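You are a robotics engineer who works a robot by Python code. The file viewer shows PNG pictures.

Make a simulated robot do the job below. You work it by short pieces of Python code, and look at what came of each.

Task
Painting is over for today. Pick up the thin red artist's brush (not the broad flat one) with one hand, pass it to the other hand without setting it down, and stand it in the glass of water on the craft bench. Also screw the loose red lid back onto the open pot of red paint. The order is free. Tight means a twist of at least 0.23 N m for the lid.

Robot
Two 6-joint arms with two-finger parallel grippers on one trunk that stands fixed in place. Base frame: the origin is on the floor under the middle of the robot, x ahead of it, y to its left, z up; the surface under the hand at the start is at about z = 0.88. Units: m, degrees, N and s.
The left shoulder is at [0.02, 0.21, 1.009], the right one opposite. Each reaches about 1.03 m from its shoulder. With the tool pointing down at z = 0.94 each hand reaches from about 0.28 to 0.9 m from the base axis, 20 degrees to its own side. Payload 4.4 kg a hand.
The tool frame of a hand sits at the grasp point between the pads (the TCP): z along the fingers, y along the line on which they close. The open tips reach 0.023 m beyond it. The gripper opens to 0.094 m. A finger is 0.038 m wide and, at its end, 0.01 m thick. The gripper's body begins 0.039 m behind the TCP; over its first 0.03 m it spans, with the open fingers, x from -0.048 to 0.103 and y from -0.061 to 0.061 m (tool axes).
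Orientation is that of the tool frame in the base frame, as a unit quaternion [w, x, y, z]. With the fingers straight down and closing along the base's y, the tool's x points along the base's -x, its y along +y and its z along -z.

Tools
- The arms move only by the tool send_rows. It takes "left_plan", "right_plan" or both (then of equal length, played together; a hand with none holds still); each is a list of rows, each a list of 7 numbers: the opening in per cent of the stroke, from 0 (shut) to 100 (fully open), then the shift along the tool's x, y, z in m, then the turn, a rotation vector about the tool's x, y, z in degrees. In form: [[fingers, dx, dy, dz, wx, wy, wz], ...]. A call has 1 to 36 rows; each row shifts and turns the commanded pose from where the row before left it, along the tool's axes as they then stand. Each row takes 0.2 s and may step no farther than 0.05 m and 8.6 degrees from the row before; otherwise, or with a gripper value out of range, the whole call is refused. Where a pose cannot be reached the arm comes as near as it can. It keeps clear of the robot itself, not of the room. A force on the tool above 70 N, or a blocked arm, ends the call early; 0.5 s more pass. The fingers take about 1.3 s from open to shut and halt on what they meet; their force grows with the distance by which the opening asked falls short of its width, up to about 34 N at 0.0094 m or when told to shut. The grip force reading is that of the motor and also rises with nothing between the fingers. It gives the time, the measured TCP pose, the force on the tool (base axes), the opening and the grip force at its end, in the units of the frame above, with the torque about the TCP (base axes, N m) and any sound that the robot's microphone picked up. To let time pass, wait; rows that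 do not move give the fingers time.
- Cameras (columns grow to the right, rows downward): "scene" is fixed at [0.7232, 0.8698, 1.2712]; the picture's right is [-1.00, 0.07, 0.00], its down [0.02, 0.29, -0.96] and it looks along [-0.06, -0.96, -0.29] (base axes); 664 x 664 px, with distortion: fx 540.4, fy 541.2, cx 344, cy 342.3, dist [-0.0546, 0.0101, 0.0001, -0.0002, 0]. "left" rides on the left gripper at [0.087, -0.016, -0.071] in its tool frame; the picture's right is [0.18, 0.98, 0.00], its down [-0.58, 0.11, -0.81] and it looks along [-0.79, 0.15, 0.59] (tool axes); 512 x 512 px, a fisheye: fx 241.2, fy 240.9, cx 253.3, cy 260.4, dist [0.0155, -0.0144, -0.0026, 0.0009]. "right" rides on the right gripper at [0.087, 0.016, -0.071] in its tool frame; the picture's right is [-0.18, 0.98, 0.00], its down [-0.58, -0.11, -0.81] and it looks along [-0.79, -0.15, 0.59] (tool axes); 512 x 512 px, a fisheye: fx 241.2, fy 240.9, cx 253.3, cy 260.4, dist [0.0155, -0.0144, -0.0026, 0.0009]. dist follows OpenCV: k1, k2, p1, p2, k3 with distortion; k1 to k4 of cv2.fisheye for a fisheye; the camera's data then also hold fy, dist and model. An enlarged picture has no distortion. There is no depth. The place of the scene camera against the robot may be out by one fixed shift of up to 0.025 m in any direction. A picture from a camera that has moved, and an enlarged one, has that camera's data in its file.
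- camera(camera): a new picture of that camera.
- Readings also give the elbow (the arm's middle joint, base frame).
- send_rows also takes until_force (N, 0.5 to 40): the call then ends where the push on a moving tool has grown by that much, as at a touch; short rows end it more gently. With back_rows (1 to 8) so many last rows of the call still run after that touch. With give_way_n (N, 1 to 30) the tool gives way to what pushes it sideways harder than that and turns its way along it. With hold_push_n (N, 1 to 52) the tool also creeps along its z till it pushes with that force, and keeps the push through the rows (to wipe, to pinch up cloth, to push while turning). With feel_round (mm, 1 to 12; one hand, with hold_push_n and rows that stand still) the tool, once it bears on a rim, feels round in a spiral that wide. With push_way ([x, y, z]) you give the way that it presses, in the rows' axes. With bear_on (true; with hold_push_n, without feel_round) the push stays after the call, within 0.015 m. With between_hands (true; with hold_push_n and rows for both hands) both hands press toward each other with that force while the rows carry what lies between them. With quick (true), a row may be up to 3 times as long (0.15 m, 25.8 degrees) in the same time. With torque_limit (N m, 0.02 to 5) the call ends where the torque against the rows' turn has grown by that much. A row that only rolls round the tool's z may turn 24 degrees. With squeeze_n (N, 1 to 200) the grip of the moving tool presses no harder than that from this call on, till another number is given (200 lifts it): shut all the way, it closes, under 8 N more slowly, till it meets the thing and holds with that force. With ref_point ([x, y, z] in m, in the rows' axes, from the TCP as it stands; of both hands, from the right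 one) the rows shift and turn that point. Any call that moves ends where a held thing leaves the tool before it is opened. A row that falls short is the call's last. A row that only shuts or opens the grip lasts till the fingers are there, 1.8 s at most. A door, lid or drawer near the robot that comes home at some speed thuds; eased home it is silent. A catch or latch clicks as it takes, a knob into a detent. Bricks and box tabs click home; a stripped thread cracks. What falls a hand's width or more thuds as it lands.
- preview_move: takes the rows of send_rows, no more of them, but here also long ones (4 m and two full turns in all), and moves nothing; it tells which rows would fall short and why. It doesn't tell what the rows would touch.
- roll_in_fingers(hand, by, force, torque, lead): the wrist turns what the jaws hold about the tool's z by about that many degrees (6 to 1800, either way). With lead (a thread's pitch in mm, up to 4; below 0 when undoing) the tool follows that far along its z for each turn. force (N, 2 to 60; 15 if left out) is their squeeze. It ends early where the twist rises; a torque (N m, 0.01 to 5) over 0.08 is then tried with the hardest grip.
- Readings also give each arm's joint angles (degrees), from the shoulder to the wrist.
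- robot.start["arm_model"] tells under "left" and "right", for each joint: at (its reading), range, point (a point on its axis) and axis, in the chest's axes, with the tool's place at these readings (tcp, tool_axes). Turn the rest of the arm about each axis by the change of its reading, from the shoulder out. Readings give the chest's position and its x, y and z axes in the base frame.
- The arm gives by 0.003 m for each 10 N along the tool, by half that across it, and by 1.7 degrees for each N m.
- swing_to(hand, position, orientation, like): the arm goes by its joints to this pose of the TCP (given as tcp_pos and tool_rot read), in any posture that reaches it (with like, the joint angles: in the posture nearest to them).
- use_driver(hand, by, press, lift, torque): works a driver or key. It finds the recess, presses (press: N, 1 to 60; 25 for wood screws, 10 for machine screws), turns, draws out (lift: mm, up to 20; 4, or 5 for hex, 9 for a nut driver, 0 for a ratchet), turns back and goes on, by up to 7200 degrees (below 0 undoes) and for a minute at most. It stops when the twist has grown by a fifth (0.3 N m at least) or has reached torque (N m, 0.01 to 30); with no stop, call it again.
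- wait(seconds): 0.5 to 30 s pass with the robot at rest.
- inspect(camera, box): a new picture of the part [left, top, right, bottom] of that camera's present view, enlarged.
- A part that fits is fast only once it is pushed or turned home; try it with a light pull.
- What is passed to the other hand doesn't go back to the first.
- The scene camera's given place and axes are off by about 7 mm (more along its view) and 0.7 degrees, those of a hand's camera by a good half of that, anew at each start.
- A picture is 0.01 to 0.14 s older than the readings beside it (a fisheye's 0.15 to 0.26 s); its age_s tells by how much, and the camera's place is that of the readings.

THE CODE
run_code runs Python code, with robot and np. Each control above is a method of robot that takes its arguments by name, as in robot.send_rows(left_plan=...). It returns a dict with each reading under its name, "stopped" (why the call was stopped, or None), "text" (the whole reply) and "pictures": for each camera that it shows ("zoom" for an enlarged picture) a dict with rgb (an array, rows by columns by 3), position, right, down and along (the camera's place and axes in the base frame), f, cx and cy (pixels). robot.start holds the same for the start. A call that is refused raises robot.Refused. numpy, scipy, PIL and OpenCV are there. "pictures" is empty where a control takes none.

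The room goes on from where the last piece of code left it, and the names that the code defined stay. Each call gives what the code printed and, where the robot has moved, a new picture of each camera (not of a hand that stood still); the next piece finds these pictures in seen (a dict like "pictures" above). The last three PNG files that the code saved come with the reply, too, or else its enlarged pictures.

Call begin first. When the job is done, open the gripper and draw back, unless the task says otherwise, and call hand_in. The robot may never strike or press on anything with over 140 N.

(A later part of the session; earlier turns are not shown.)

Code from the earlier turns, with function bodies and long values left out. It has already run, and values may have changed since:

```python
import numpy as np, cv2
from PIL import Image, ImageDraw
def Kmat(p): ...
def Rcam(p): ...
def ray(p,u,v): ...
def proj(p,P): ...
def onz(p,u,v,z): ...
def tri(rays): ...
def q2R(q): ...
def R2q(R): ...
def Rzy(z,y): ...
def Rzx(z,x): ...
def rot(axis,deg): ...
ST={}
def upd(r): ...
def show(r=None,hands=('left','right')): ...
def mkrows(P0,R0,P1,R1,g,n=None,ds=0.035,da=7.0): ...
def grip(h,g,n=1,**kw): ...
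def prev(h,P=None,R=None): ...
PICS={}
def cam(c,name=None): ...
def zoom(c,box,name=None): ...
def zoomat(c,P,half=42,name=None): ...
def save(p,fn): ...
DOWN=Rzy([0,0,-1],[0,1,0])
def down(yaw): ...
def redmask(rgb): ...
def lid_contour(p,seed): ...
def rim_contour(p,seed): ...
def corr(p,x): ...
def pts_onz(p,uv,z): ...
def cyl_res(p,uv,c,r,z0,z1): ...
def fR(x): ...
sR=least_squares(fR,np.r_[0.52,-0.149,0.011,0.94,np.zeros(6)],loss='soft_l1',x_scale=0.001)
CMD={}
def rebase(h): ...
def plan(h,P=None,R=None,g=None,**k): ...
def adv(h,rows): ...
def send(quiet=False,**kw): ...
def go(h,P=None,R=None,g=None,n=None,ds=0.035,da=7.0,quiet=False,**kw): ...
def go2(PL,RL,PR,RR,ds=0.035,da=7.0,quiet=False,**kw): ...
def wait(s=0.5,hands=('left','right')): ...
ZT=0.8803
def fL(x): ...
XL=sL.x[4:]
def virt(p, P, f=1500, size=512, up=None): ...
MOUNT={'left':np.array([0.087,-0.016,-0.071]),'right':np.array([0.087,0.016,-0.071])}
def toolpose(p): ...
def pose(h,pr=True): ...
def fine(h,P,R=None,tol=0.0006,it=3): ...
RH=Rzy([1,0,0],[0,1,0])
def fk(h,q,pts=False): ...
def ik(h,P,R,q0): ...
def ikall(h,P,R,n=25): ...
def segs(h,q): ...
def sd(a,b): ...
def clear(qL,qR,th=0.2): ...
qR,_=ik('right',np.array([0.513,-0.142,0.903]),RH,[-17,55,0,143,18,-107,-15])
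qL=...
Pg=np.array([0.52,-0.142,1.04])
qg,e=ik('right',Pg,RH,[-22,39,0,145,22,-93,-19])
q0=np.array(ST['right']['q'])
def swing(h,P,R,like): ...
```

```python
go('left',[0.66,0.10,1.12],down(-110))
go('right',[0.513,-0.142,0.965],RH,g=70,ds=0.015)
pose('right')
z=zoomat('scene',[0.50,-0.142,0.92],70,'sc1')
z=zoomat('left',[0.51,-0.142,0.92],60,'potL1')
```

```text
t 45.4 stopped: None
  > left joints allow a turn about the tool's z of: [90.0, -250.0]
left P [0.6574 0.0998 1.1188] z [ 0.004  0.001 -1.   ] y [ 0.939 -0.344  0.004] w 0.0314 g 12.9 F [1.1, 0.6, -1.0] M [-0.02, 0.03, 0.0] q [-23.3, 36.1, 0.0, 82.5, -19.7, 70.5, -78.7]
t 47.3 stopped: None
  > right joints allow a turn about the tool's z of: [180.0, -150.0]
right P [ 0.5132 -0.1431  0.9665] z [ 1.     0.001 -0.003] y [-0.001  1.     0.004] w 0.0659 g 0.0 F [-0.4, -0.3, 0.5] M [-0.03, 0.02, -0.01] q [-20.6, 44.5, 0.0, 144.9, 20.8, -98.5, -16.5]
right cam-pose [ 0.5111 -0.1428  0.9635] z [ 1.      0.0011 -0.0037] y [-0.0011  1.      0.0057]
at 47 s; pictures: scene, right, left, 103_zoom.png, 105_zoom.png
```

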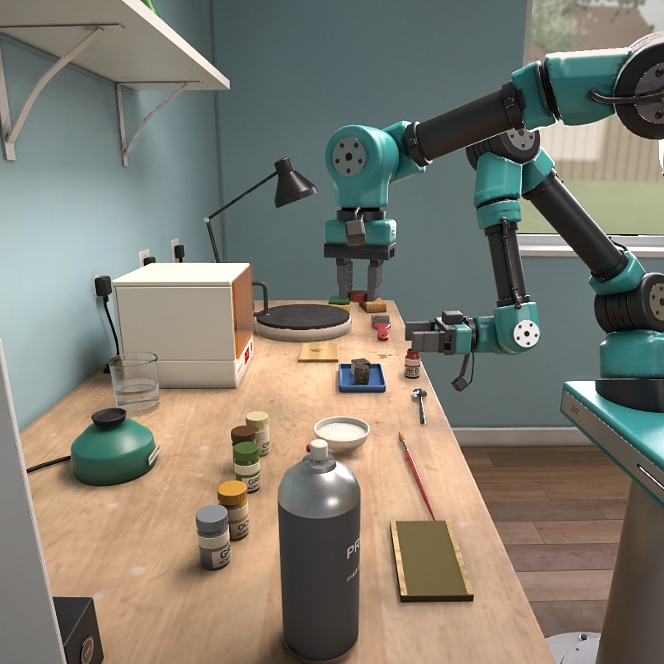

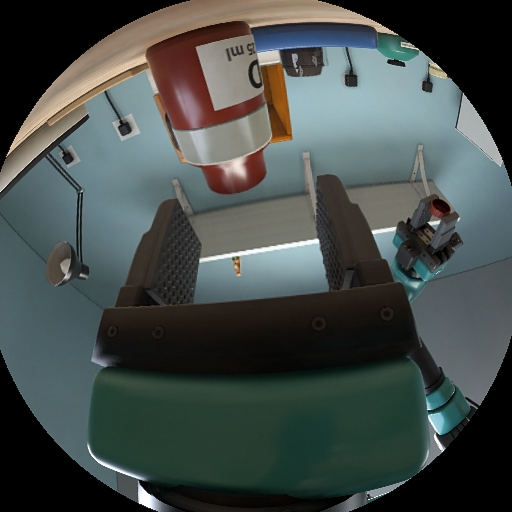

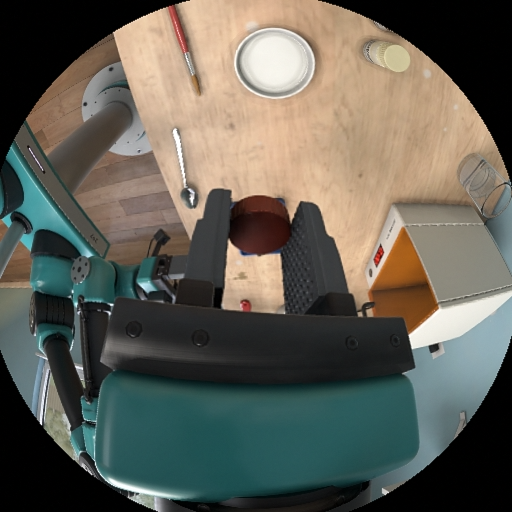

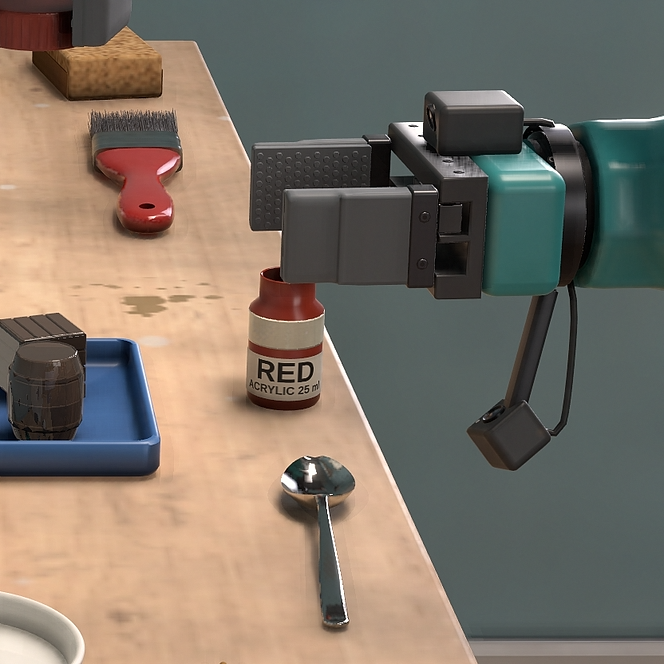

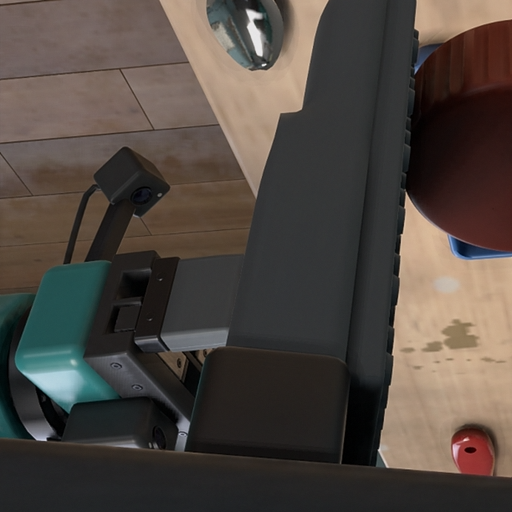

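```python
def circ(c,r,R_=np.eye(3),n=60):
    t=np.linspace(0,2*np.pi,n); return np.array(c)+np.c_[r*np.cos(t),r*np.sin(t),0*t]@R_.T
def draw(im,p,pts,col=(0,255,0),dots=True):
    for u,v in proj(p,pts):
        if abs(u)<5000 and abs(v)<5000: cv2.circle(im,(int(round(u)),int(round(v))),1,col,-1)
    return im
p0=cam('right','potR8_full')
XR=sR.x[4:].copy()
ims=[]
for X in (np.zeros(6),XR):
    q=virt(corr(p0,X),[0.525,-0.142,0.92],f=450); im=q['rgb'].copy()
    for zz,rr in((ZT,0.0157),(ZT+0.0395,0.016),(ZT+0.0565,0.0117)): draw(im,q,circ([0.5249,-0.1421,zz],rr))
    P0,R0=toolpose(p0)
    draw(im,q,[P0+R0@[sx*0.019,sy*(ST['right']['w']/2+0.0008),0.023] for sx in np.linspace(-1,1,10) for sy in(-1,1)],(255,255,0))
    ims.append(im)
save(np.hstack(ims),'m.png')
```

```text
at 47 s; pictures: m.png
```

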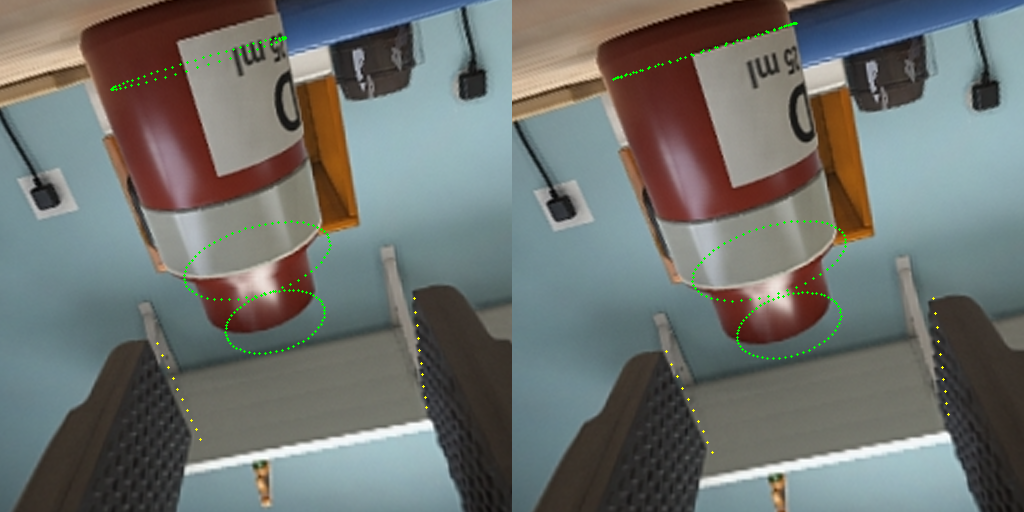

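```python
go('right',[0.517,-0.143,0.92],RH,ds=0.008,until_force=6)
pose('right')
r=go('right',[0.517,-0.143,0.892],RH,ds=0.002,until_force=3)
P0,R0=pose('right')
z=zoomat('scene',[0.50,-0.142,0.91],55,'sc2')
```

```text
t 49.5 stopped: None
  > right joints allow a turn about the tool's z of: [180.0, -150.0]
right P [ 0.5154 -0.1436  0.9203] z [ 1.     0.004 -0.003] y [-0.004  1.     0.004] w 0.0659 g 0.1 F [0.3, 0.3, -1.0] M [-0.02, 0.0, 0.0] q [-17.6, 51.8, 0.0, 143.5, 18.1, -104.3, -15.1]
right cam-pose [ 0.5154 -0.1439  0.9183] z [ 1.      0.0036 -0.0028] y [-0.0036  1.      0.0038]
rebase right cmd was [ 0.517 -0.143  0.892]
t 52.4 stopped: stopped in row 12 (right hand): the force on the tool changed by as much as was asked; the commanded pose now lies on the row's line, as far along as the tool got
  > right joints allow a turn about the tool's z of: [180.0, -150.0]
  > stopped in row 12 (right hand): the force on the tool changed by as much as was asked; the commanded pose now lies on the row's line, as far along as the tool got
right P [ 0.517  -0.1427  0.9002] z [ 1.     0.001 -0.004] y [-0.001  1.     0.004] w 0.0659 g 0.1 F [-0.1, -0.2, 0.7] M [-0.06, 0.02, 0.0] q [-16.6, 54.9, 0.0, 142.6, 17.2, -106.5, -14.8]
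right cam-pose [ 0.5155 -0.1415  0.8985] z [ 1.      0.0033 -0.0022] y [-0.0032  1.      0.0039]
at 52 s; pictures: scene, right, 113_zoom.png
```

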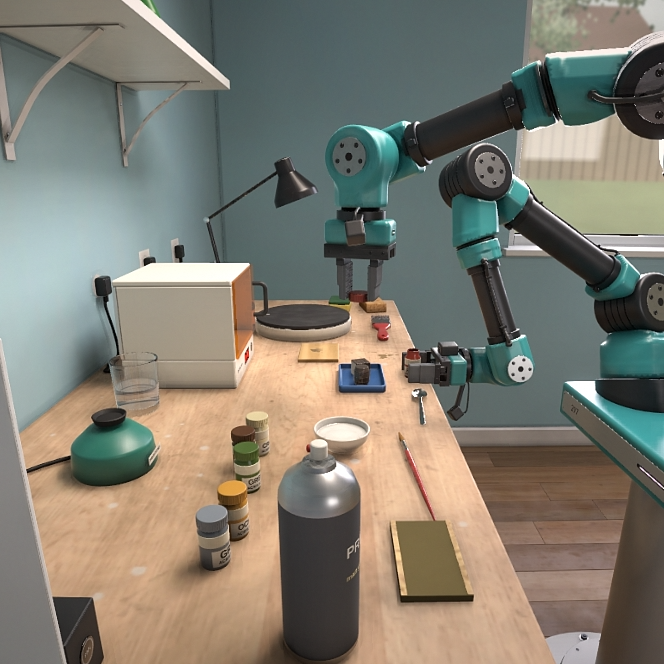

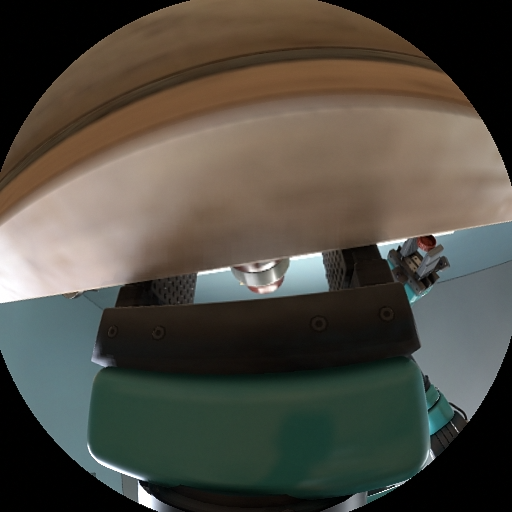

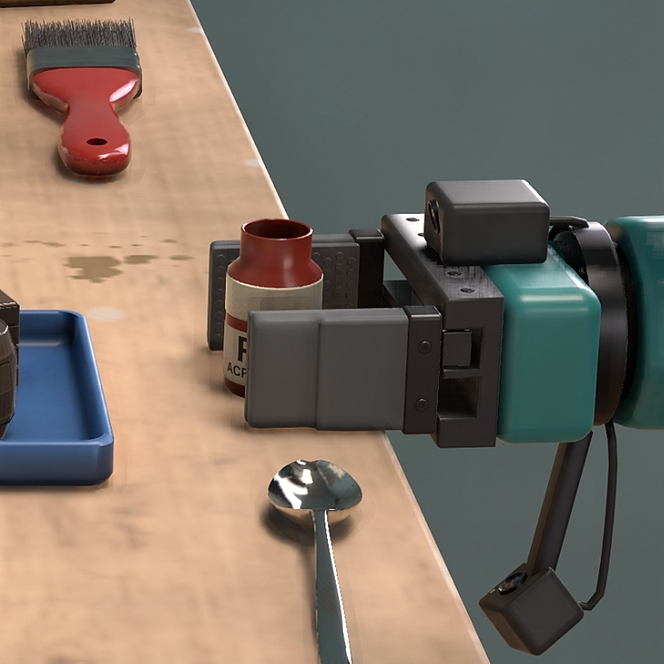

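```python
go('right',CMD['right']['P']+[0,0,0.002],RH,quiet=True); pose('right')
send(right_plan=[[0,0,0,0,0,0,0]],squeeze_n=6)
send(right_plan=[[0,0,0,0,0,0,0]]*3,squeeze_n=200)
wait(0.5,('right',))
POT_GRASP=pose('right')
z=zoomat('scene',[0.50,-0.142,0.91],55,'sc3')
```

```text
right cam-pose [ 0.5155 -0.1421  0.9003] z [1.     0.0023 0.0062] y [-0.0023  1.     -0.0063]
t 55.7 stopped: None
  > right joints allow a turn about the tool's z of: [180.0, -150.0]
right P [ 0.5165 -0.1441  0.9014] z [1.    0.003 0.004] y [-0.003  1.    -0.006] w 0.0314 g 8.4 F [-0.3, -0.6, -1.0] M [0.0, 0.0, -0.01] q [-16.6, 54.8, 0.0, 142.6, 17.1, -106.9, -15.3]
t 56.4 stopped: None
  > right joints allow a turn about the tool's z of: [180.0, -150.0]
right P [ 0.5165 -0.1441  0.9014] z [1.    0.003 0.006] y [-0.003  1.    -0.006] w 0.0308 g 32.9 F [-0.2, 0.3, -0.3] M [0.03, 0.01, -0.01] q [-16.6, 54.8, 0.0, 142.6, 17.2, -106.9, -15.3]
right P [ 0.5165 -0.1441  0.9014] z [1.    0.003 0.006] y [-0.003  1.    -0.006] w 0.0308 g 32.9 F [0.4, -0.2, 0.6] M [0.04, -0.03, 0.0] q [-16.6, 54.8, 0.0, 142.6, 17.2, -106.9, -15.3]
right cam-pose [ 0.5155 -0.142   0.9003] z [1.     0.0023 0.0062] y [-0.0022  1.     -0.006 ]
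at 57 s; pictures: scene, right, 122_zoom.png
```

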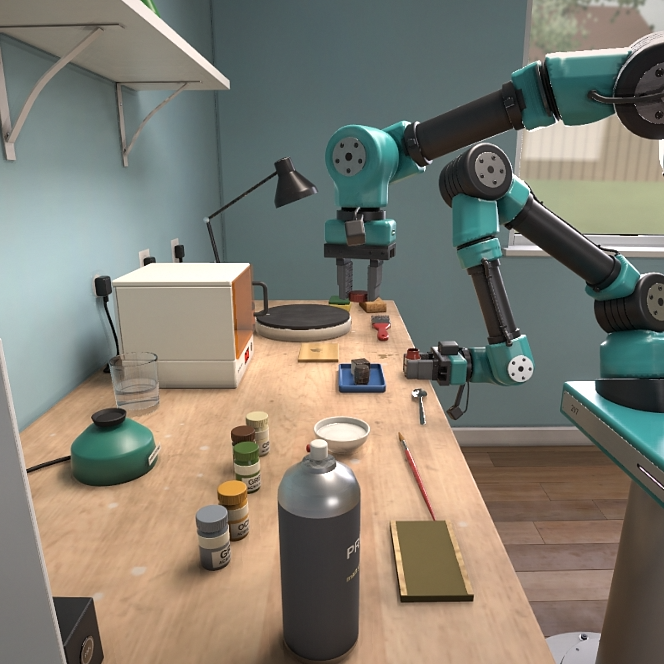

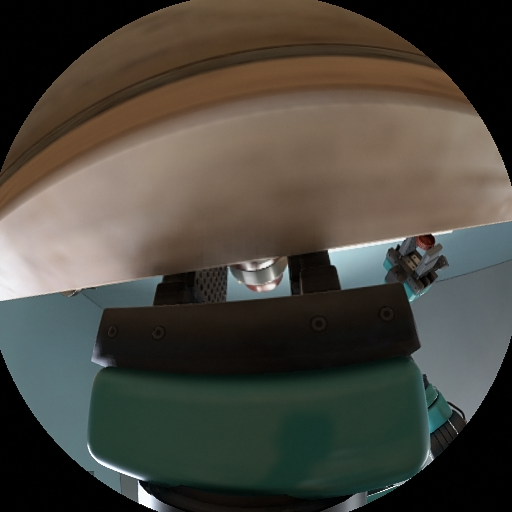

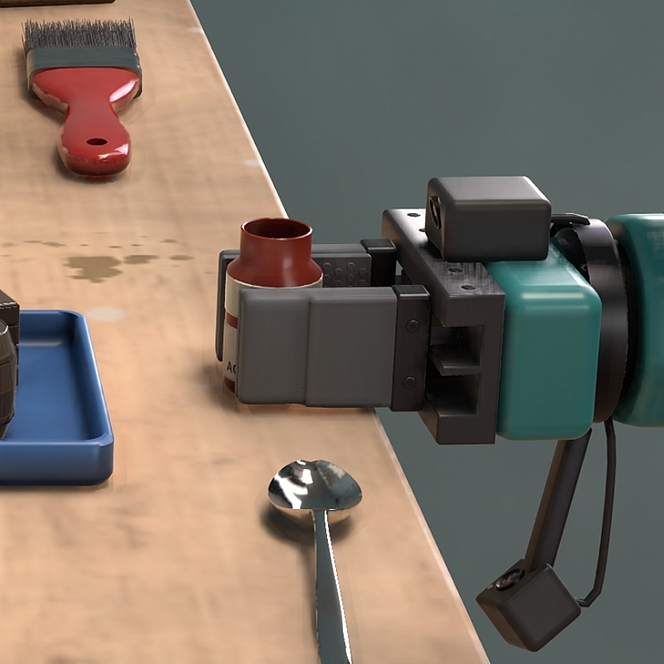

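```python
go('right',CMD['right']['P']+[0,0,0.012],RH,ds=0.003)
go('right',[0.517,-0.143,1.02],RH,ds=0.012)
RP=rot([0,0,1],68)@RH; PP=np.array([0.545,-0.085,1.02])
prev('right',PP,RP)
qR2,e=ik('right',PP,RP,ST['right']['q']); qL,e2=ik('left',PP+[0.003,0.009,0.06],down(0),[-37,38,0,98,-19,57,49]); print(qR2.round(0),e,qL.round(0),clear(qL,qR2), clear(ST['left']['q'],qR2))
```

```text
t 58.2 stopped: None
  > right joints allow a turn about the tool's z of: [180.0, -150.0]
right P [ 0.5175 -0.1428  0.9142] z [1.    0.004 0.006] y [-0.004  1.    -0.007] w 0.0308 g 32.8 F [-0.3, -1.0, -0.4] M [0.05, -0.01, -0.01] q [-17.3, 52.9, 0.0, 143.1, 17.7, -105.5, -15.6]
rebase right cmd was [ 0.517 -0.143  1.02 ]
t 60.5 stopped: stopped in row 9 (right hand): the held thing left the tool; the commanded pose is now the measured one
  > right joints allow a turn about the tool's z of: [190.0, -150.0]
  > stopped in row 9 (right hand): the held thing left the tool; the commanded pose is now the measured one
right P [ 0.5159 -0.1424  1.0087] z [1.    0.    0.006] y [ 0.     1.    -0.006] w 0.0001 g 26.4 F [0.4, -0.5, -0.5] M [-0.02, 0.01, 0.0] q [-22.7, 37.3, 0.0, 144.4, 22.5, -91.8, -19.7]
right hand would fall short: row 3 (row 3: joint 3 at its end (1 is at the shoulder); short by 0.002 m and 3.0 degrees; another posture of the arm reaches the last pose)
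[  2.  33.   0. 137. -72. -68.   2.] 4.923873190893802e-13 [-40.  38.   0.  95. -18.  61.  50.] {'hand-hand': np.float64(0.112), 'hand-fing': np.float64(0.1), 'cam-fore': np.float64(0.185), 'cam-hand': np.float64(0.151), 'cam-fing': np.float64(0.151), 'fing-fore': np.float64(0.191), 'fing-hand': np.float64(0.064), 'fing-cam': np.float64(0.151), 'fing-fing': np.float64(0.04)} {}
at 61 s; pictures: scene, right
```

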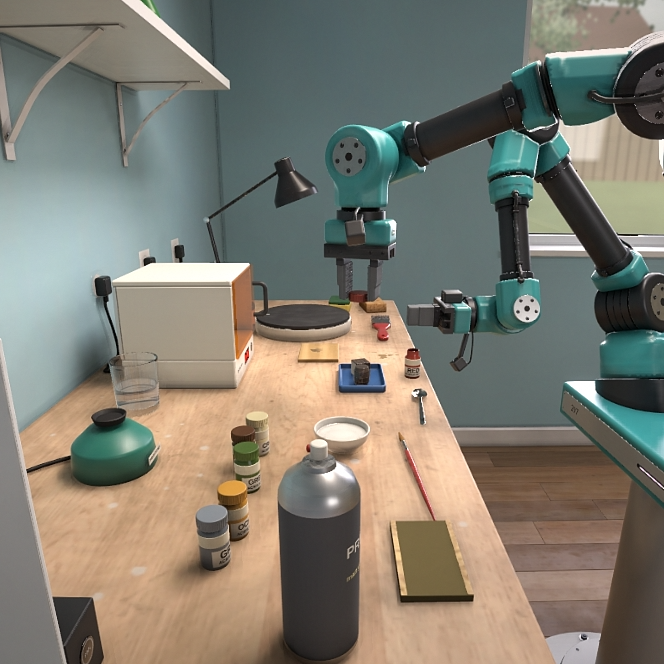

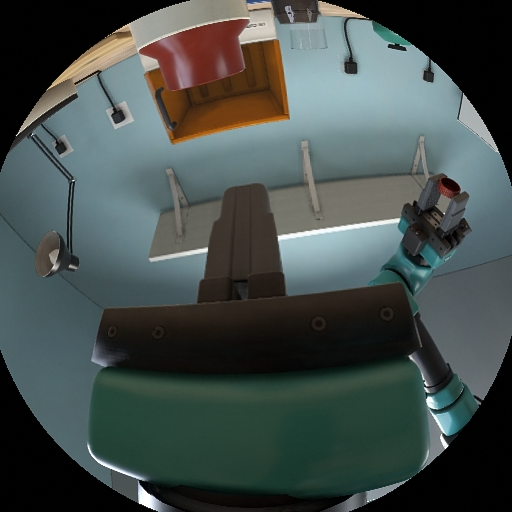

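```python
z=zoom('scene',[360,310,470,420],'sc4')
import glob,os
a=np.array(Image.open('007_zoom.png').convert('RGB')) if os.path.exists('007_zoom.png') else None
print(a is None, os.getcwd())
if a is not None: save(np.hstack([a[180:480,200:450],z['rgb'][180:480,200:450],np.clip(np.abs(a.astype(int)-z['rgb'])[180:480,200:450]*3,0,255).astype(np.uint8)]),'m.png')
```

```text
True /workdir/runs/start0
at 64 s; pictures: 128_zoom.png
```

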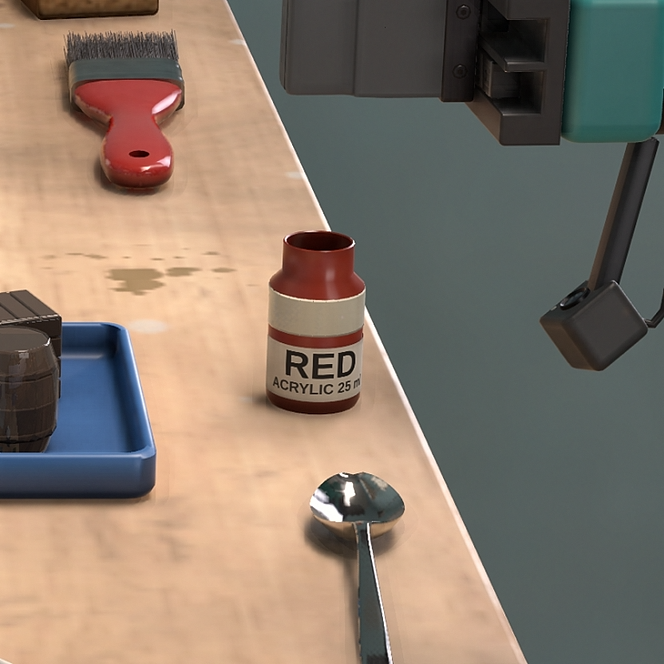

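```python
send(right_plan=[[70,0,0,0,0,0,0]],quiet=True)
go('right',[0.517,-0.143,0.965],RH,ds=0.015,quiet=True)
p0=cam('right','potR9_full'); print(toolpose(p0)[0],toolpose(PICS['potR8_full'])[0])
ims=[]
for nm in('potR8_full','potR9_full'):
    p0=PICS[nm]
    q=virt(corr(p0,XR),[0.525,-0.142,0.915],f=450); im=q['rgb'].copy()
    for zz,rr in((ZT,0.0157),(ZT+0.0395,0.016),(ZT+0.0565,0.0117)): draw(im,q,circ([0.5249,-0.1421,zz],rr))
    ims.append(im)
save(np.hstack(ims),'m.png')
```

```text
[ 0.5173 -0.142   0.9632] [ 0.5111 -0.1428  0.9635]
at 70 s; pictures: scene, right, m.png
```

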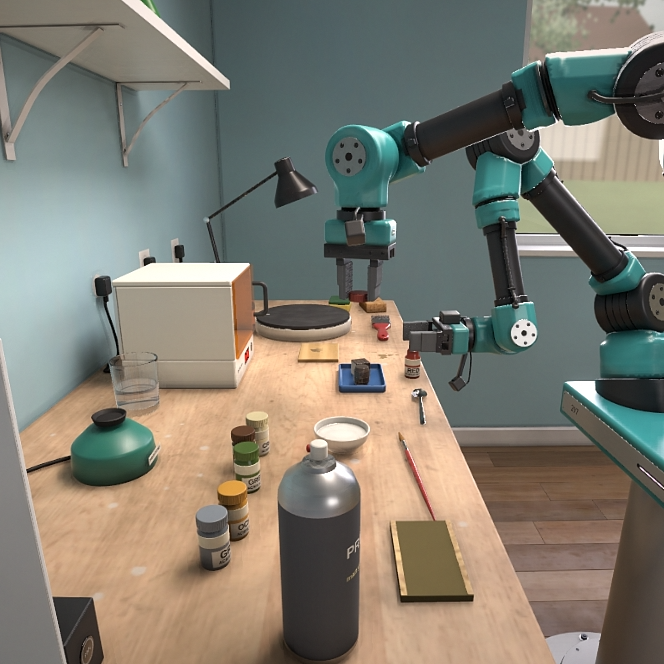

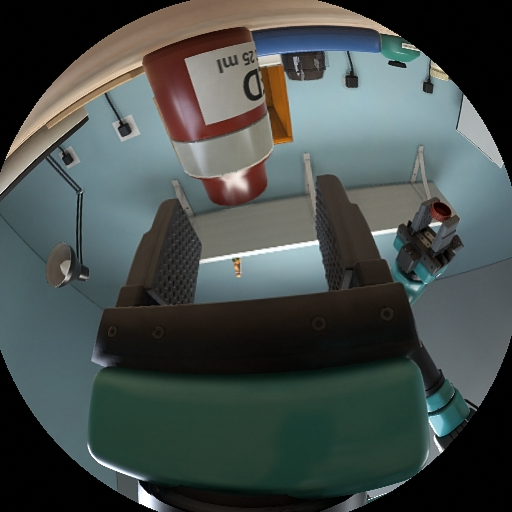

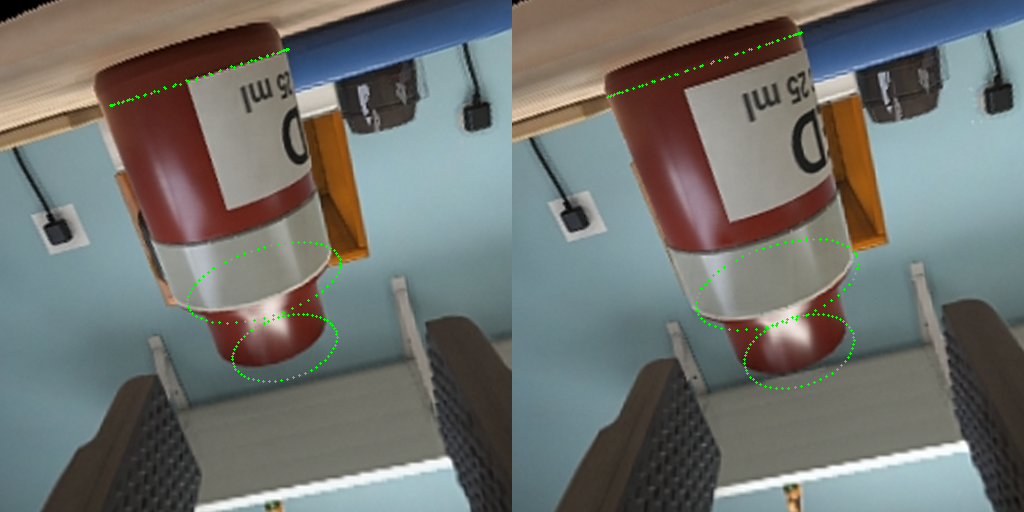

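```python
go('right',[0.517,-0.1425,0.92],RH,ds=0.008,until_force=6,quiet=True)
go('right',[0.517,-0.1425,0.902],RH,ds=0.003,until_force=4)
pose('right')
send(right_plan=[[0,0,0,0,0,0,0]],squeeze_n=6,quiet=True)
send(right_plan=[[0,0,0,0,0,0,0]]*3,squeeze_n=200,quiet=True)
wait(1.5,('right',))
POT_GRASP=pose('right')
ims=[zoom('scene',[360,310,470,420])['rgb'][150:480,200:450]]
for dz in (0.003,0.004,0.004):
    r=go('right',CMD['right']['P']+[0,0,dz],RH,ds=0.001,quiet=True)
    wait(1.5,('right',)); pose('right')
    ims.append(zoom('scene',[360,310,470,420])['rgb'][150:480,200:450])
    if r['stopped']: break
save(np.hstack(ims),'m.png')
```

```text
t 77.3 stopped: None
  > right joints allow a turn about the tool's z of: [180.0, -150.0]
right P [ 0.5174 -0.144   0.9025] z [ 1.     0.001 -0.001] y [-0.001  1.     0.001] w 0.0655 g 0.0 F [0.3, 0.0, 0.1] M [-0.01, -0.01, -0.01] q [-16.6, 54.6, 0.0, 142.6, 17.3, -106.3, -14.8]
right cam-pose [ 0.5154 -0.1433  0.8997] z [ 1.      0.0026 -0.0018] y [-0.0026  1.      0.0045]
right P [ 0.5159 -0.1431  0.9026] z [ 1.     0.001 -0.003] y [-0.001  1.     0.001] w 0.0307 g 32.6 F [-0.2, 0.2, -0.2] M [0.0, -0.01, 0.0] q [-16.7, 54.7, 0.0, 142.7, 17.4, -106.4, -14.8]
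right cam-pose [ 0.5159 -0.1429  0.9002] z [ 1.      0.0021 -0.0022] y [-0.0021  1.      0.0038]
right P [ 0.5177 -0.1423  0.9053] z [ 1.     0.004 -0.003] y [-0.004  1.     0.001] w 0.0307 g 32.9 F [-0.5, 0.0, -0.6] M [0.02, -0.02, -0.02] q [-17.0, 54.2, 0.0, 142.6, 17.6, -105.9, -14.8]
right cam-pose [ 0.5158 -0.1412  0.9031] z [ 1.      0.002  -0.0031] y [-0.002   1.      0.0047]
right P [ 0.5182 -0.1424  0.9106] z [ 1.     0.003 -0.001] y [-0.003  1.     0.003] w 0.0307 g 32.8 F [0.4, 0.8, -0.7] M [-0.03, -0.03, 0.01] q [-17.2, 53.4, 0.0, 142.8, 17.8, -105.3, -15.0]
right cam-pose [ 0.5171 -0.142   0.9094] z [ 1.      0.0023 -0.0025] y [-0.0023  1.      0.0042]
right P [ 0.5179 -0.1411  0.9125] z [ 1.     0.001 -0.003] y [-0.001  1.     0.001] w 0.0307 g 32.7 F [0.2, 0.1, 0.0] M [-0.01, 0.0, -0.01] q [-17.5, 53.0, 0.0, 143.0, 18.1, -105.0, -15.0]
right cam-pose [ 0.5161 -0.1407  0.9123] z [ 1.      0.0006 -0.0028] y [-0.0006  1.      0.0028]
at 92 s; pictures: scene, right, m.png
```

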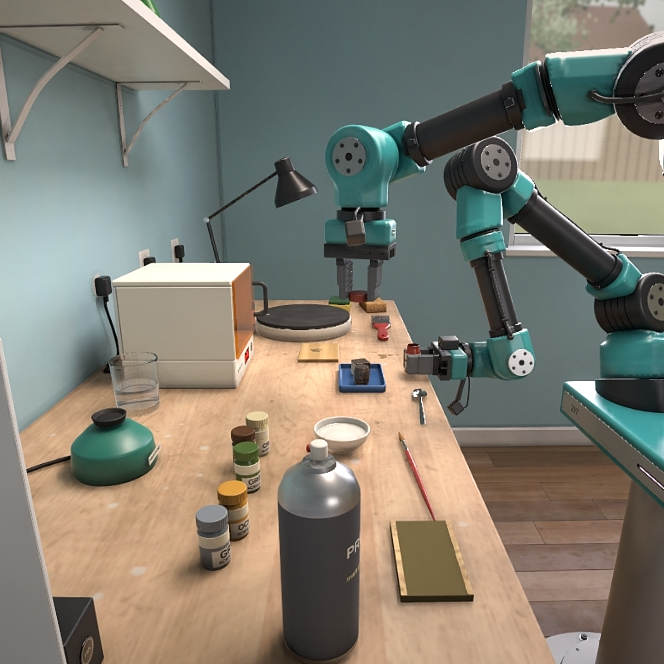

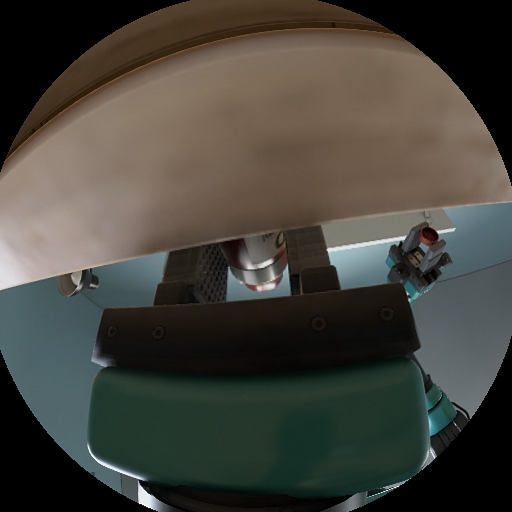

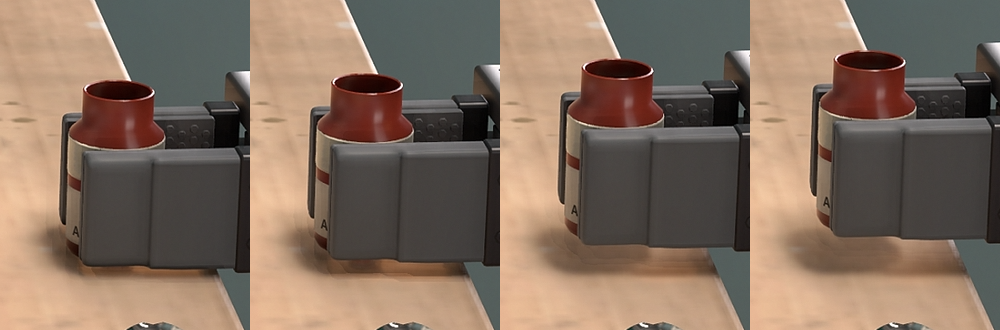

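```python
potc=np.array([0.523,-0.142,0.912])
for az in (25,35,40,45,50):
    Rr=rot([0,0,1],az)@RH; Pt=potc-Rr[:,2]*0.0094
    qR2,e=ik('right',Pt,Rr,ST['right']['q'])
    print(az,qR2.round(0),round(e,3),'cam',Pt+Rr@MOUNT['right'])
    for yaw in (az+60,az,az-60):
        qL,e2=ik('left',potc+[0,0,0.052],down(yaw),[-42,49,0,101,-20,46,59+yaw]); print('   ',yaw,qL.round(0),{k:float(v) for k,v in clear(qL,qR2,0.17).items() if 'fing' not in k})
Rr=rot([0,0,1],42)@RH
prev('right',potc-Rr[:,2]*0.0094,Rr)
```

```text
25 [ -4.  48.   0. 147. -19. -96. -23.] 12.274 cam [ 0.4434 -0.1615  0.825 ]
    85 [-43.  48.   0. 100. -20.  47. 143.] {'fore-fore': 0.149, 'hand-fore': 0.155, 'hand-hand': 0.102, 'cam-fore': 0.146, 'cam-hand': 0.149}
    25 [-43.  48.   0. 100. -20.  47.  83.] {'fore-fore': 0.149, 'hand-fore': 0.155, 'hand-hand': 0.102, 'cam-fore': 0.075, 'cam-hand': 0.127}
    -35 [-43.  48.   0. 100. -20.  47.  23.] {'fore-fore': 0.149, 'hand-fore': 0.155, 'hand-hand': 0.102, 'cam-fore': 0.136, 'cam-hand': 0.144}
35 [  3.  45.   0. 147. -36. -89. -24.] 8.946 cam [ 0.448 -0.175  0.825]
    95 [-43.  48.   0. 100. -20.  47. 153.] {'hand-hand': 0.103, 'cam-fore': 0.164, 'cam-hand': 0.148}
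    35 [-43.  48.   0. 100. -20.  47.  93.] {'hand-hand': 0.103, 'cam-fore': 0.096, 'cam-hand': 0.126}
    -25 [-43.  48.   0. 100. -20.  47.  33.] {'hand-hand': 0.103, 'cam-fore': 0.155, 'cam-hand': 0.145}
40 [  5.  44.   0. 147. -43. -85. -23.] 3.924 cam [ 0.4511 -0.1814  0.825 ]
    100 [-43.  48.   0. 100. -20.  47. 158.] {'hand-hand': 0.104, 'cam-hand': 0.149}
    40 [-43.  48.   0. 100. -20.  47.  98.] {'hand-hand': 0.104, 'cam-fore': 0.106, 'cam-hand': 0.125}
    -20 [-43.  48.   0. 100. -20.  47.  38.] {'hand-hand': 0.104, 'cam-fore': 0.16, 'cam-hand': 0.142}
45 [  7.  43.   0. 147. -49. -82. -22.] 0.0 cam [ 0.4548 -0.1875  0.825 ]
    105 [-43.  48.   0. 100. -20.  47. 163.] {'hand-hand': 0.104, 'cam-hand': 0.15}
    45 [-43.  48.   0. 100. -20.  47. 103.] {'hand-hand': 0.104, 'cam-fore': 0.115, 'cam-hand': 0.124}
    -15 [-43.  48.   0. 100. -20.  47.  43.] {'hand-hand': 0.104, 'cam-fore': 0.164, 'cam-hand': 0.14}
50 [ 10.  43.   0. 145. -56. -79. -20.] 0.0 cam [ 0.4591 -0.1933  0.825 ]
    110 [-43.  48.   0. 100. -20.  47. 168.] {'hand-hand': 0.104, 'cam-hand': 0.15}
    50 [-43.  48.   0. 100. -20.  47. 108.] {'hand-hand': 0.104, 'cam-fore': 0.12, 'cam-hand': 0.124}
    -10 [-43.  48.   0. 100. -20.  47.  48.] {'hand-hand': 0.104, 'cam-fore': 0.167, 'cam-hand': 0.14}
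right hand would fall short: row 3, 4, 5, 6 (row 3: joint 3 at its end (1 is at the shoulder); short by 0.001 m and 6.0 degrees; another posture of the arm reaches the last pose)
at 92 s; pictures: scene
```

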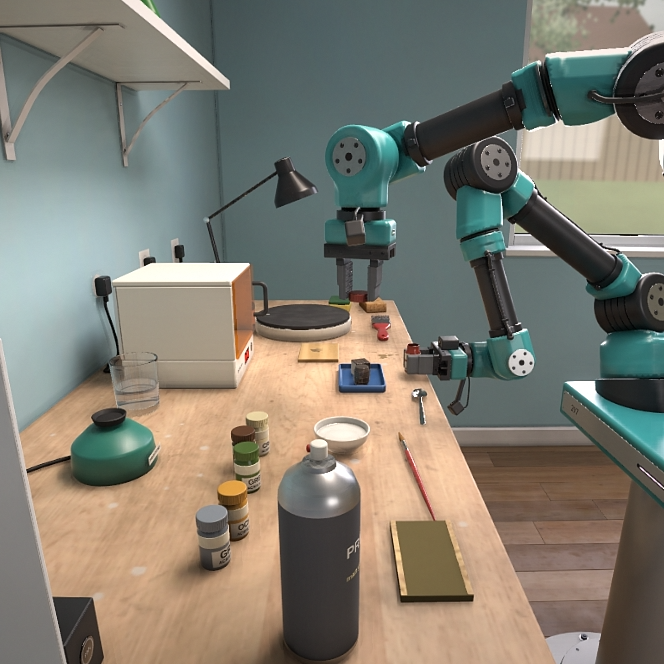

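```python
way=[(0,0.5265,-0.142),(8,0.536,-0.136),(16,0.540,-0.130),(24,0.540,-0.125),(32,0.537,-0.120),(40,0.532,-0.117),(48,0.525,-0.115),(52,0.522,-0.115)]
rows=[];Pc,Rc_=CMD['right']['P'],CMD['right']['R']; q=ST['right']['q']; zc=Pc[2]; WAY=[]
for az,x,y in way:
    Rr=rot([0,0,1],az)@RH; Pt=np.array([x,y,zc])-Rr[:,2]*0.0094; WAY.append((Pt,Rr))
    q,e=ik('right',Pt,Rr,q); print(az,q.round(1),round(e,2),'cam',Pt+Rr@MOUNT['right'])
    rows+=mkrows(Pc,Rc_,Pt,Rr,0,n=3 if az else 1); Pc,Rc_=Pt,Rr
print(len(rows),robot.preview_move(right_plan=rows)['text'])
qL,e2=ik('left',np.array([0.522,-0.115,0.964]),down(52),[-42,49,0,101,-20,46,109]); print(clear(qL,q,0.2))
```

```text
0 [ -17.4   53.1    0.   143.    18.  -105.4  -15.1] 0.0 cam [ 0.4461 -0.126   0.826 ]
8 [ -14.1   51.5    0.   144.     6.7 -102.7  -18.1] 0.0 cam [ 0.4542 -0.1313  0.826 ]
16 [-10.7  49.9   0.  145.1  -4.4 -99.5 -20.5] 0.0 cam [ 0.4583 -0.1368  0.826 ]
24 [ -7.   48.3   0.  145.9 -15.6 -95.6 -22.3] 0.0 cam [ 0.46   -0.1431  0.826 ]
32 [ -3.3  46.8   0.  146.3 -26.6 -91.2 -23.1] 0.0 cam [ 0.4603 -0.149   0.826 ]
40 [  0.6  45.4   0.  146.2 -37.8 -86.4 -22.9] 0.0 cam [ 0.4601 -0.1564  0.826 ]
48 [  4.3  44.3   0.  145.7 -49.  -81.7 -21.5] 0.0 cam [ 0.4593 -0.164   0.826 ]
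52 [  6.2  43.8   0.  145.  -54.7 -79.4 -20.2] 0.0 cam [ 0.4599 -0.1685  0.826 ]
22 every row is in reach
{'hand-fore': np.float64(0.2), 'hand-hand': np.float64(0.104), 'hand-cam': np.float64(0.196), 'hand-fing': np.float64(0.091), 'cam-fore': np.float64(0.12), 'cam-hand': np.float64(0.123), 'cam-fing': np.float64(0.129), 'fing-fore': np.float64(0.189), 'fing-hand': np.float64(0.058), 'fing-cam': np.float64(0.144), 'fing-fing': np.float64(0.031)}
at 92 s; pictures: scene
```

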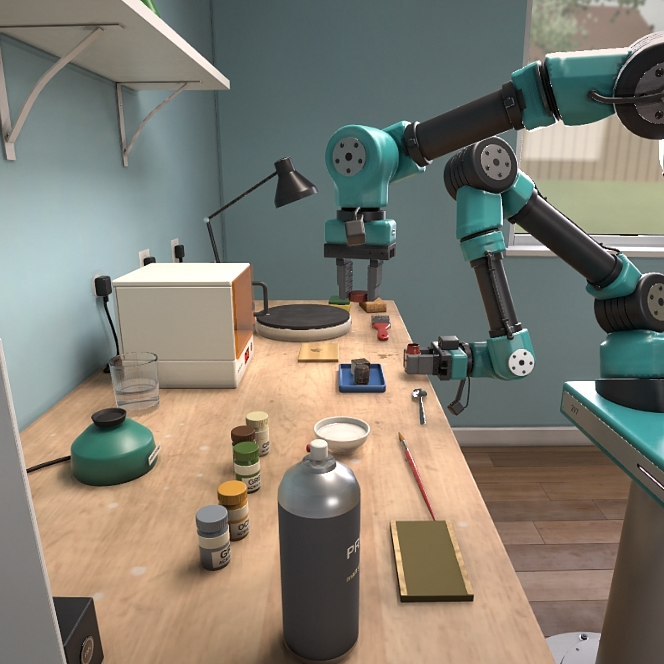

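```python
r=send(right_plan=rows,until_force=7)
PR,RR=pose('right')
z=zoomat('scene',[0.52,-0.115,0.925],55,'sc5')
print(PR+RR@[-0.0355,0,0.0094])
```

```text
t 96.6 stopped: None
  > right joints allow a turn about the tool's z of: [190.0, -150.0]
right P [ 0.5155 -0.1226  0.9143] z [ 0.615  0.789 -0.002] y [-0.789  0.615  0.006] w 0.0307 g 33.0 F [-0.5, -0.4, 0.6] M [0.0, 0.0, 0.02] q [6.1, 43.6, 0.0, 145.0, -54.7, -79.1, -19.7]
right cam-pose [ 0.5154 -0.1228  0.9112] z [ 0.6122  0.7907 -0.0023] y [-0.7907  0.6122  0.0044]
[ 0.5214 -0.1154  0.9466]
at 97 s; pictures: scene, right, 161_zoom.png
```

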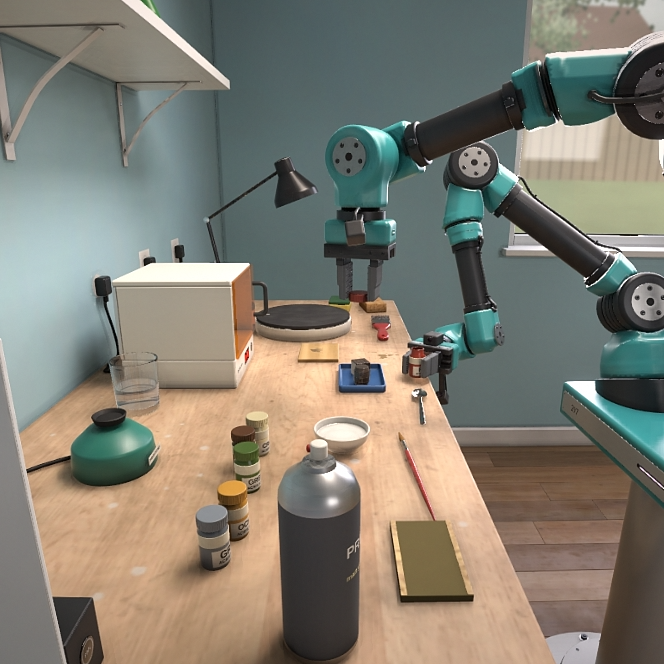

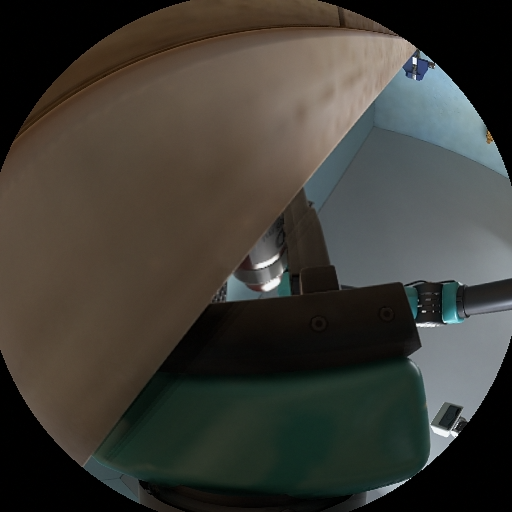

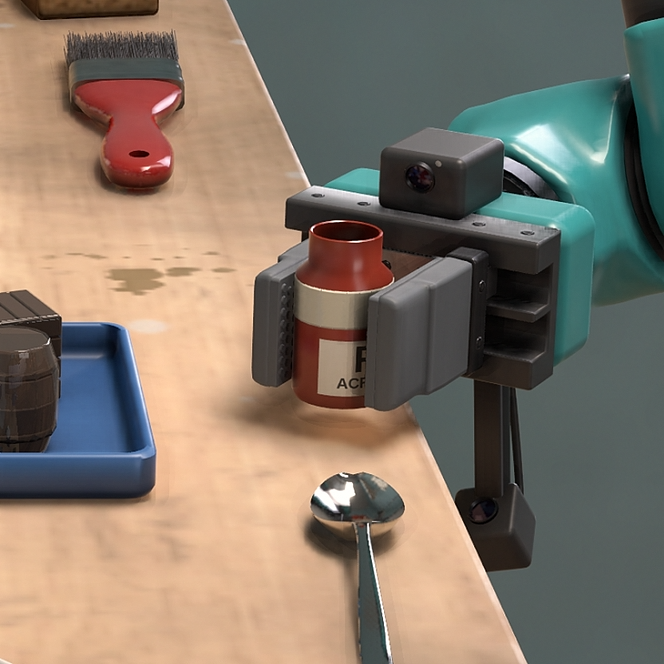

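```python
RIM=np.array([0.5214,-0.1154,0.9466])
ims=[]
for i,yaw in enumerate((-90,0,90)):
    r=go('left',[RIM[0],RIM[1],1.025],down(yaw),ds=0.025,da=8)
    if r['stopped']: break
    upd(robot.wait(seconds=0.5))
    z=zoomat('left',RIM,45,f'rimL{i}'); im=z['rgb'].copy(); draw(im,corr(z,XL),circ(RIM,0.0109)); ims.append(im)
save(np.hstack(ims),'m.png')
```

```text
t 99.3 stopped: None
  > left joints allow a turn about the tool's z of: [130.0, -200.0]
left P [ 0.5197 -0.1135  1.0226] z [ 0.  0. -1.] y [1.    0.003 0.   ] w 0.0314 g 12.4 F [0.7, -0.1, -0.2] M [0.01, 0.0, -0.02] q [-42.7, 41.6, 0.0, 100.8, -18.6, 53.1, -34.0]
t 102.6 stopped: None
  > left joints allow a turn about the tool's z of: [220.0, -110.0]
left P [ 0.5206 -0.1155  1.0232] z [ 0.     0.002 -1.   ] y [0.002 1.    0.002] w 0.0314 g 13.1 F [0.0, -1.5, -0.5] M [0.03, 0.01, 0.01] q [-42.8, 41.6, 0.0, 100.5, -18.4, 53.3, 55.8]
t 105.8 stopped: None
  > left joints allow a turn about the tool's z of: [310.0, -20.0]
left P [ 0.5186 -0.1145  1.0237] z [ 0.003  0.    -1.   ] y [-1.    -0.003 -0.003] w 0.0314 g 12.8 F [-0.4, -0.2, -0.2] M [0.01, 0.02, 0.0] q [-42.8, 41.5, 0.0, 100.6, -18.5, 53.2, 146.1]
at 106 s; pictures: scene, left, m.png
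```

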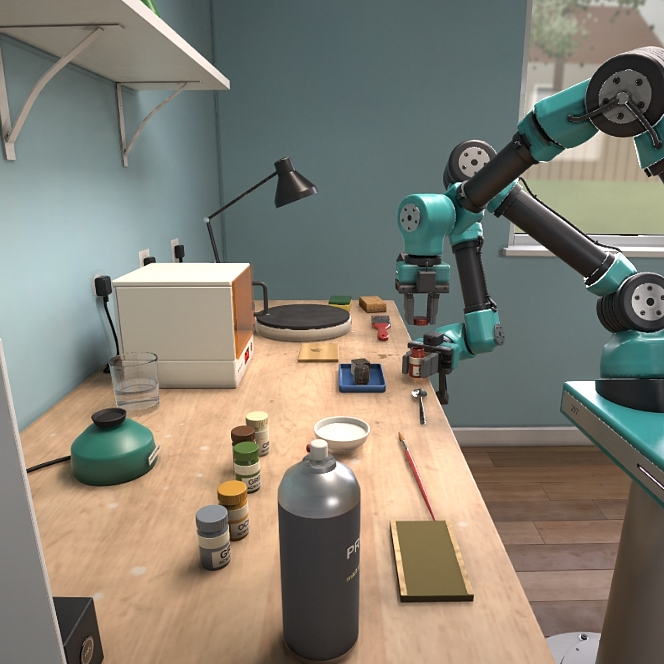

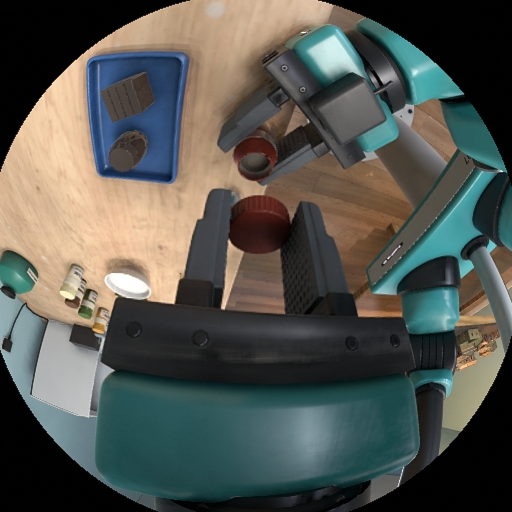

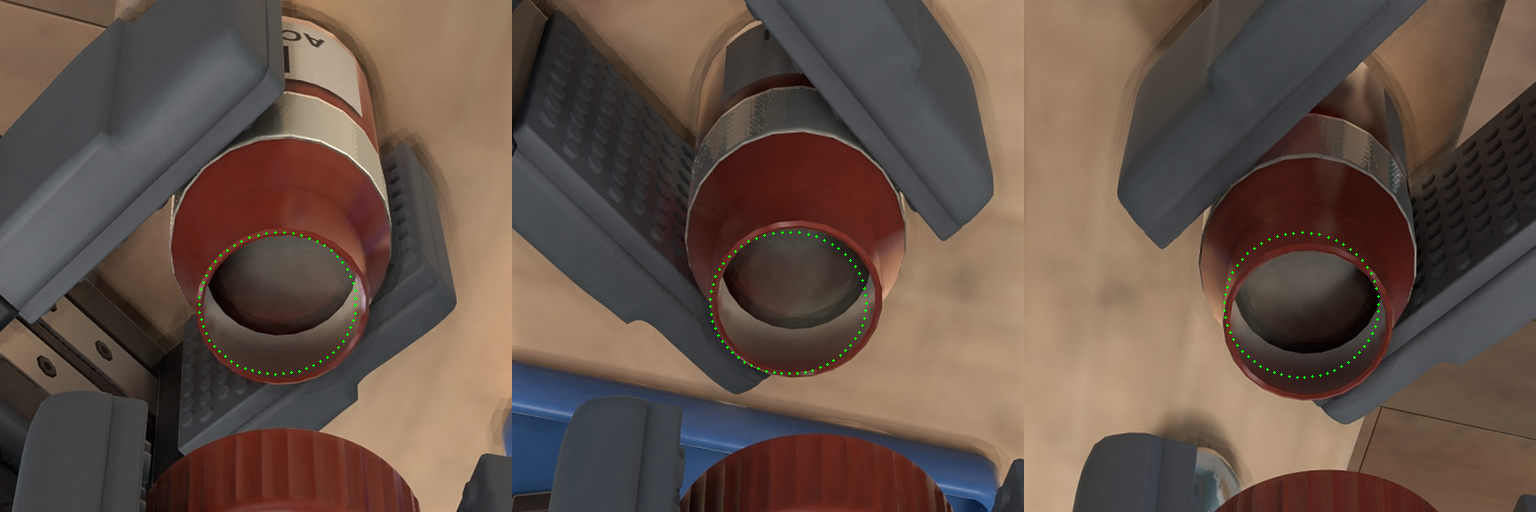

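```python
cs=[(284,306),(285,299),(284,321)]
print(tri([ray(corr(PICS[f'rimL{i}'],XL),*cs[i]) for i in range(3)]))
for i in range(3): print(onz(corr(PICS[f'rimL{i}'],XL),*cs[i],0.948), toolpose(PICS[f'rimL{i}_full'])[0])
# lid in the tool frame
def intool(p,X):
    q=corr(p,X); P0,R0=toolpose(p['full'] if 'full' in p else p); q=dict(q)
    q['position']=R0.T@(q['position']-P0)
    for k in('right','down','along'): q[k]=R0.T@q[k]
    return q
p=PICS['lidL10']; q=intool(p,XL); c=lid_contour(p,None); c=c[(c[:,1]<235)|(c[:,0]>290)&(c[:,1]>335)]
im=p['rgb'].copy()
for zz in (0.0257,0.015): draw(im,q,circ([0.0004,0,zz],0.0158))
save(im,'m.png')
```

```text
(array([ 0.5208, -0.1144,  0.9472]), [0.0014390672909038618, 0.0009389107495188008, 0.0006392028876777432])
[ 0.5221 -0.1142  0.948 ] [ 0.5198 -0.1132  1.0236]
[ 0.5192 -0.1145  0.948 ] [ 0.5191 -0.1136  1.0239]
[ 0.5203 -0.1146  0.948 ] [ 0.5187 -0.1132  1.0261]
at 106 s; pictures: m.png
```

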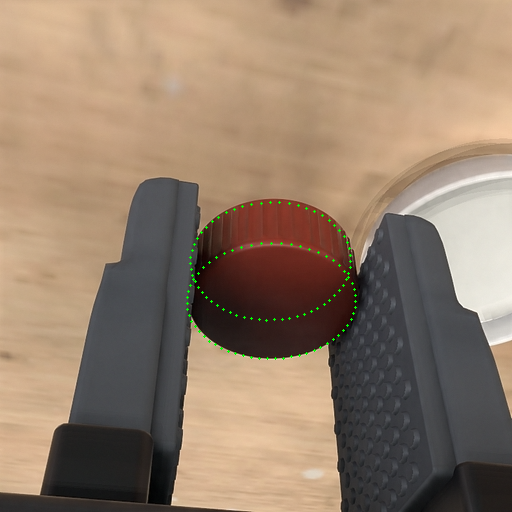

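```python
RIM=np.array([0.5208,-0.1144,0.9472])
send(left_plan=[[0,0,0,0,0,0,0]]*2,squeeze_n=200,quiet=True)
go('left',[RIM[0]+0.0015,RIM[1]-0.0015,0.98],down(100),ds=0.008,until_force=4)
P0,R0=pose('left')
def check(name):
    z=zoomat('left',RIM,60,name); im=z['rgb'].copy(); q=corr(z,XL); draw(im,q,circ(RIM,0.0117)); 
    s=zoom('scene',[362,300,472,410],name+'s')
    save(np.hstack([im,cv2.resize(s['rgb'][150:500,150:500],(512,512),interpolation=cv2.INTER_CUBIC)]),'m.png')
check('c1')
```

```text
t 108.9 stopped: None
  > left joints allow a turn about the tool's z of: [330.0, -10.0]
left P [ 0.5196 -0.1159  0.9801] z [ 0.004  0.005 -1.   ] y [-0.985 -0.175 -0.005] w 0.0312 g 32.9 F [-0.3, 0.5, 1.0] M [0.0, 0.02, -0.01] q [-41.7, 44.5, 0.0, 103.2, -20.5, 47.8, 157.6]
left cam-pose [ 0.5204 -0.1145  0.9804] z [ 0.0033  0.0018 -1.    ] y [-0.9851 -0.1722 -0.0036]
at 109 s; pictures: scene, left, m.png
```

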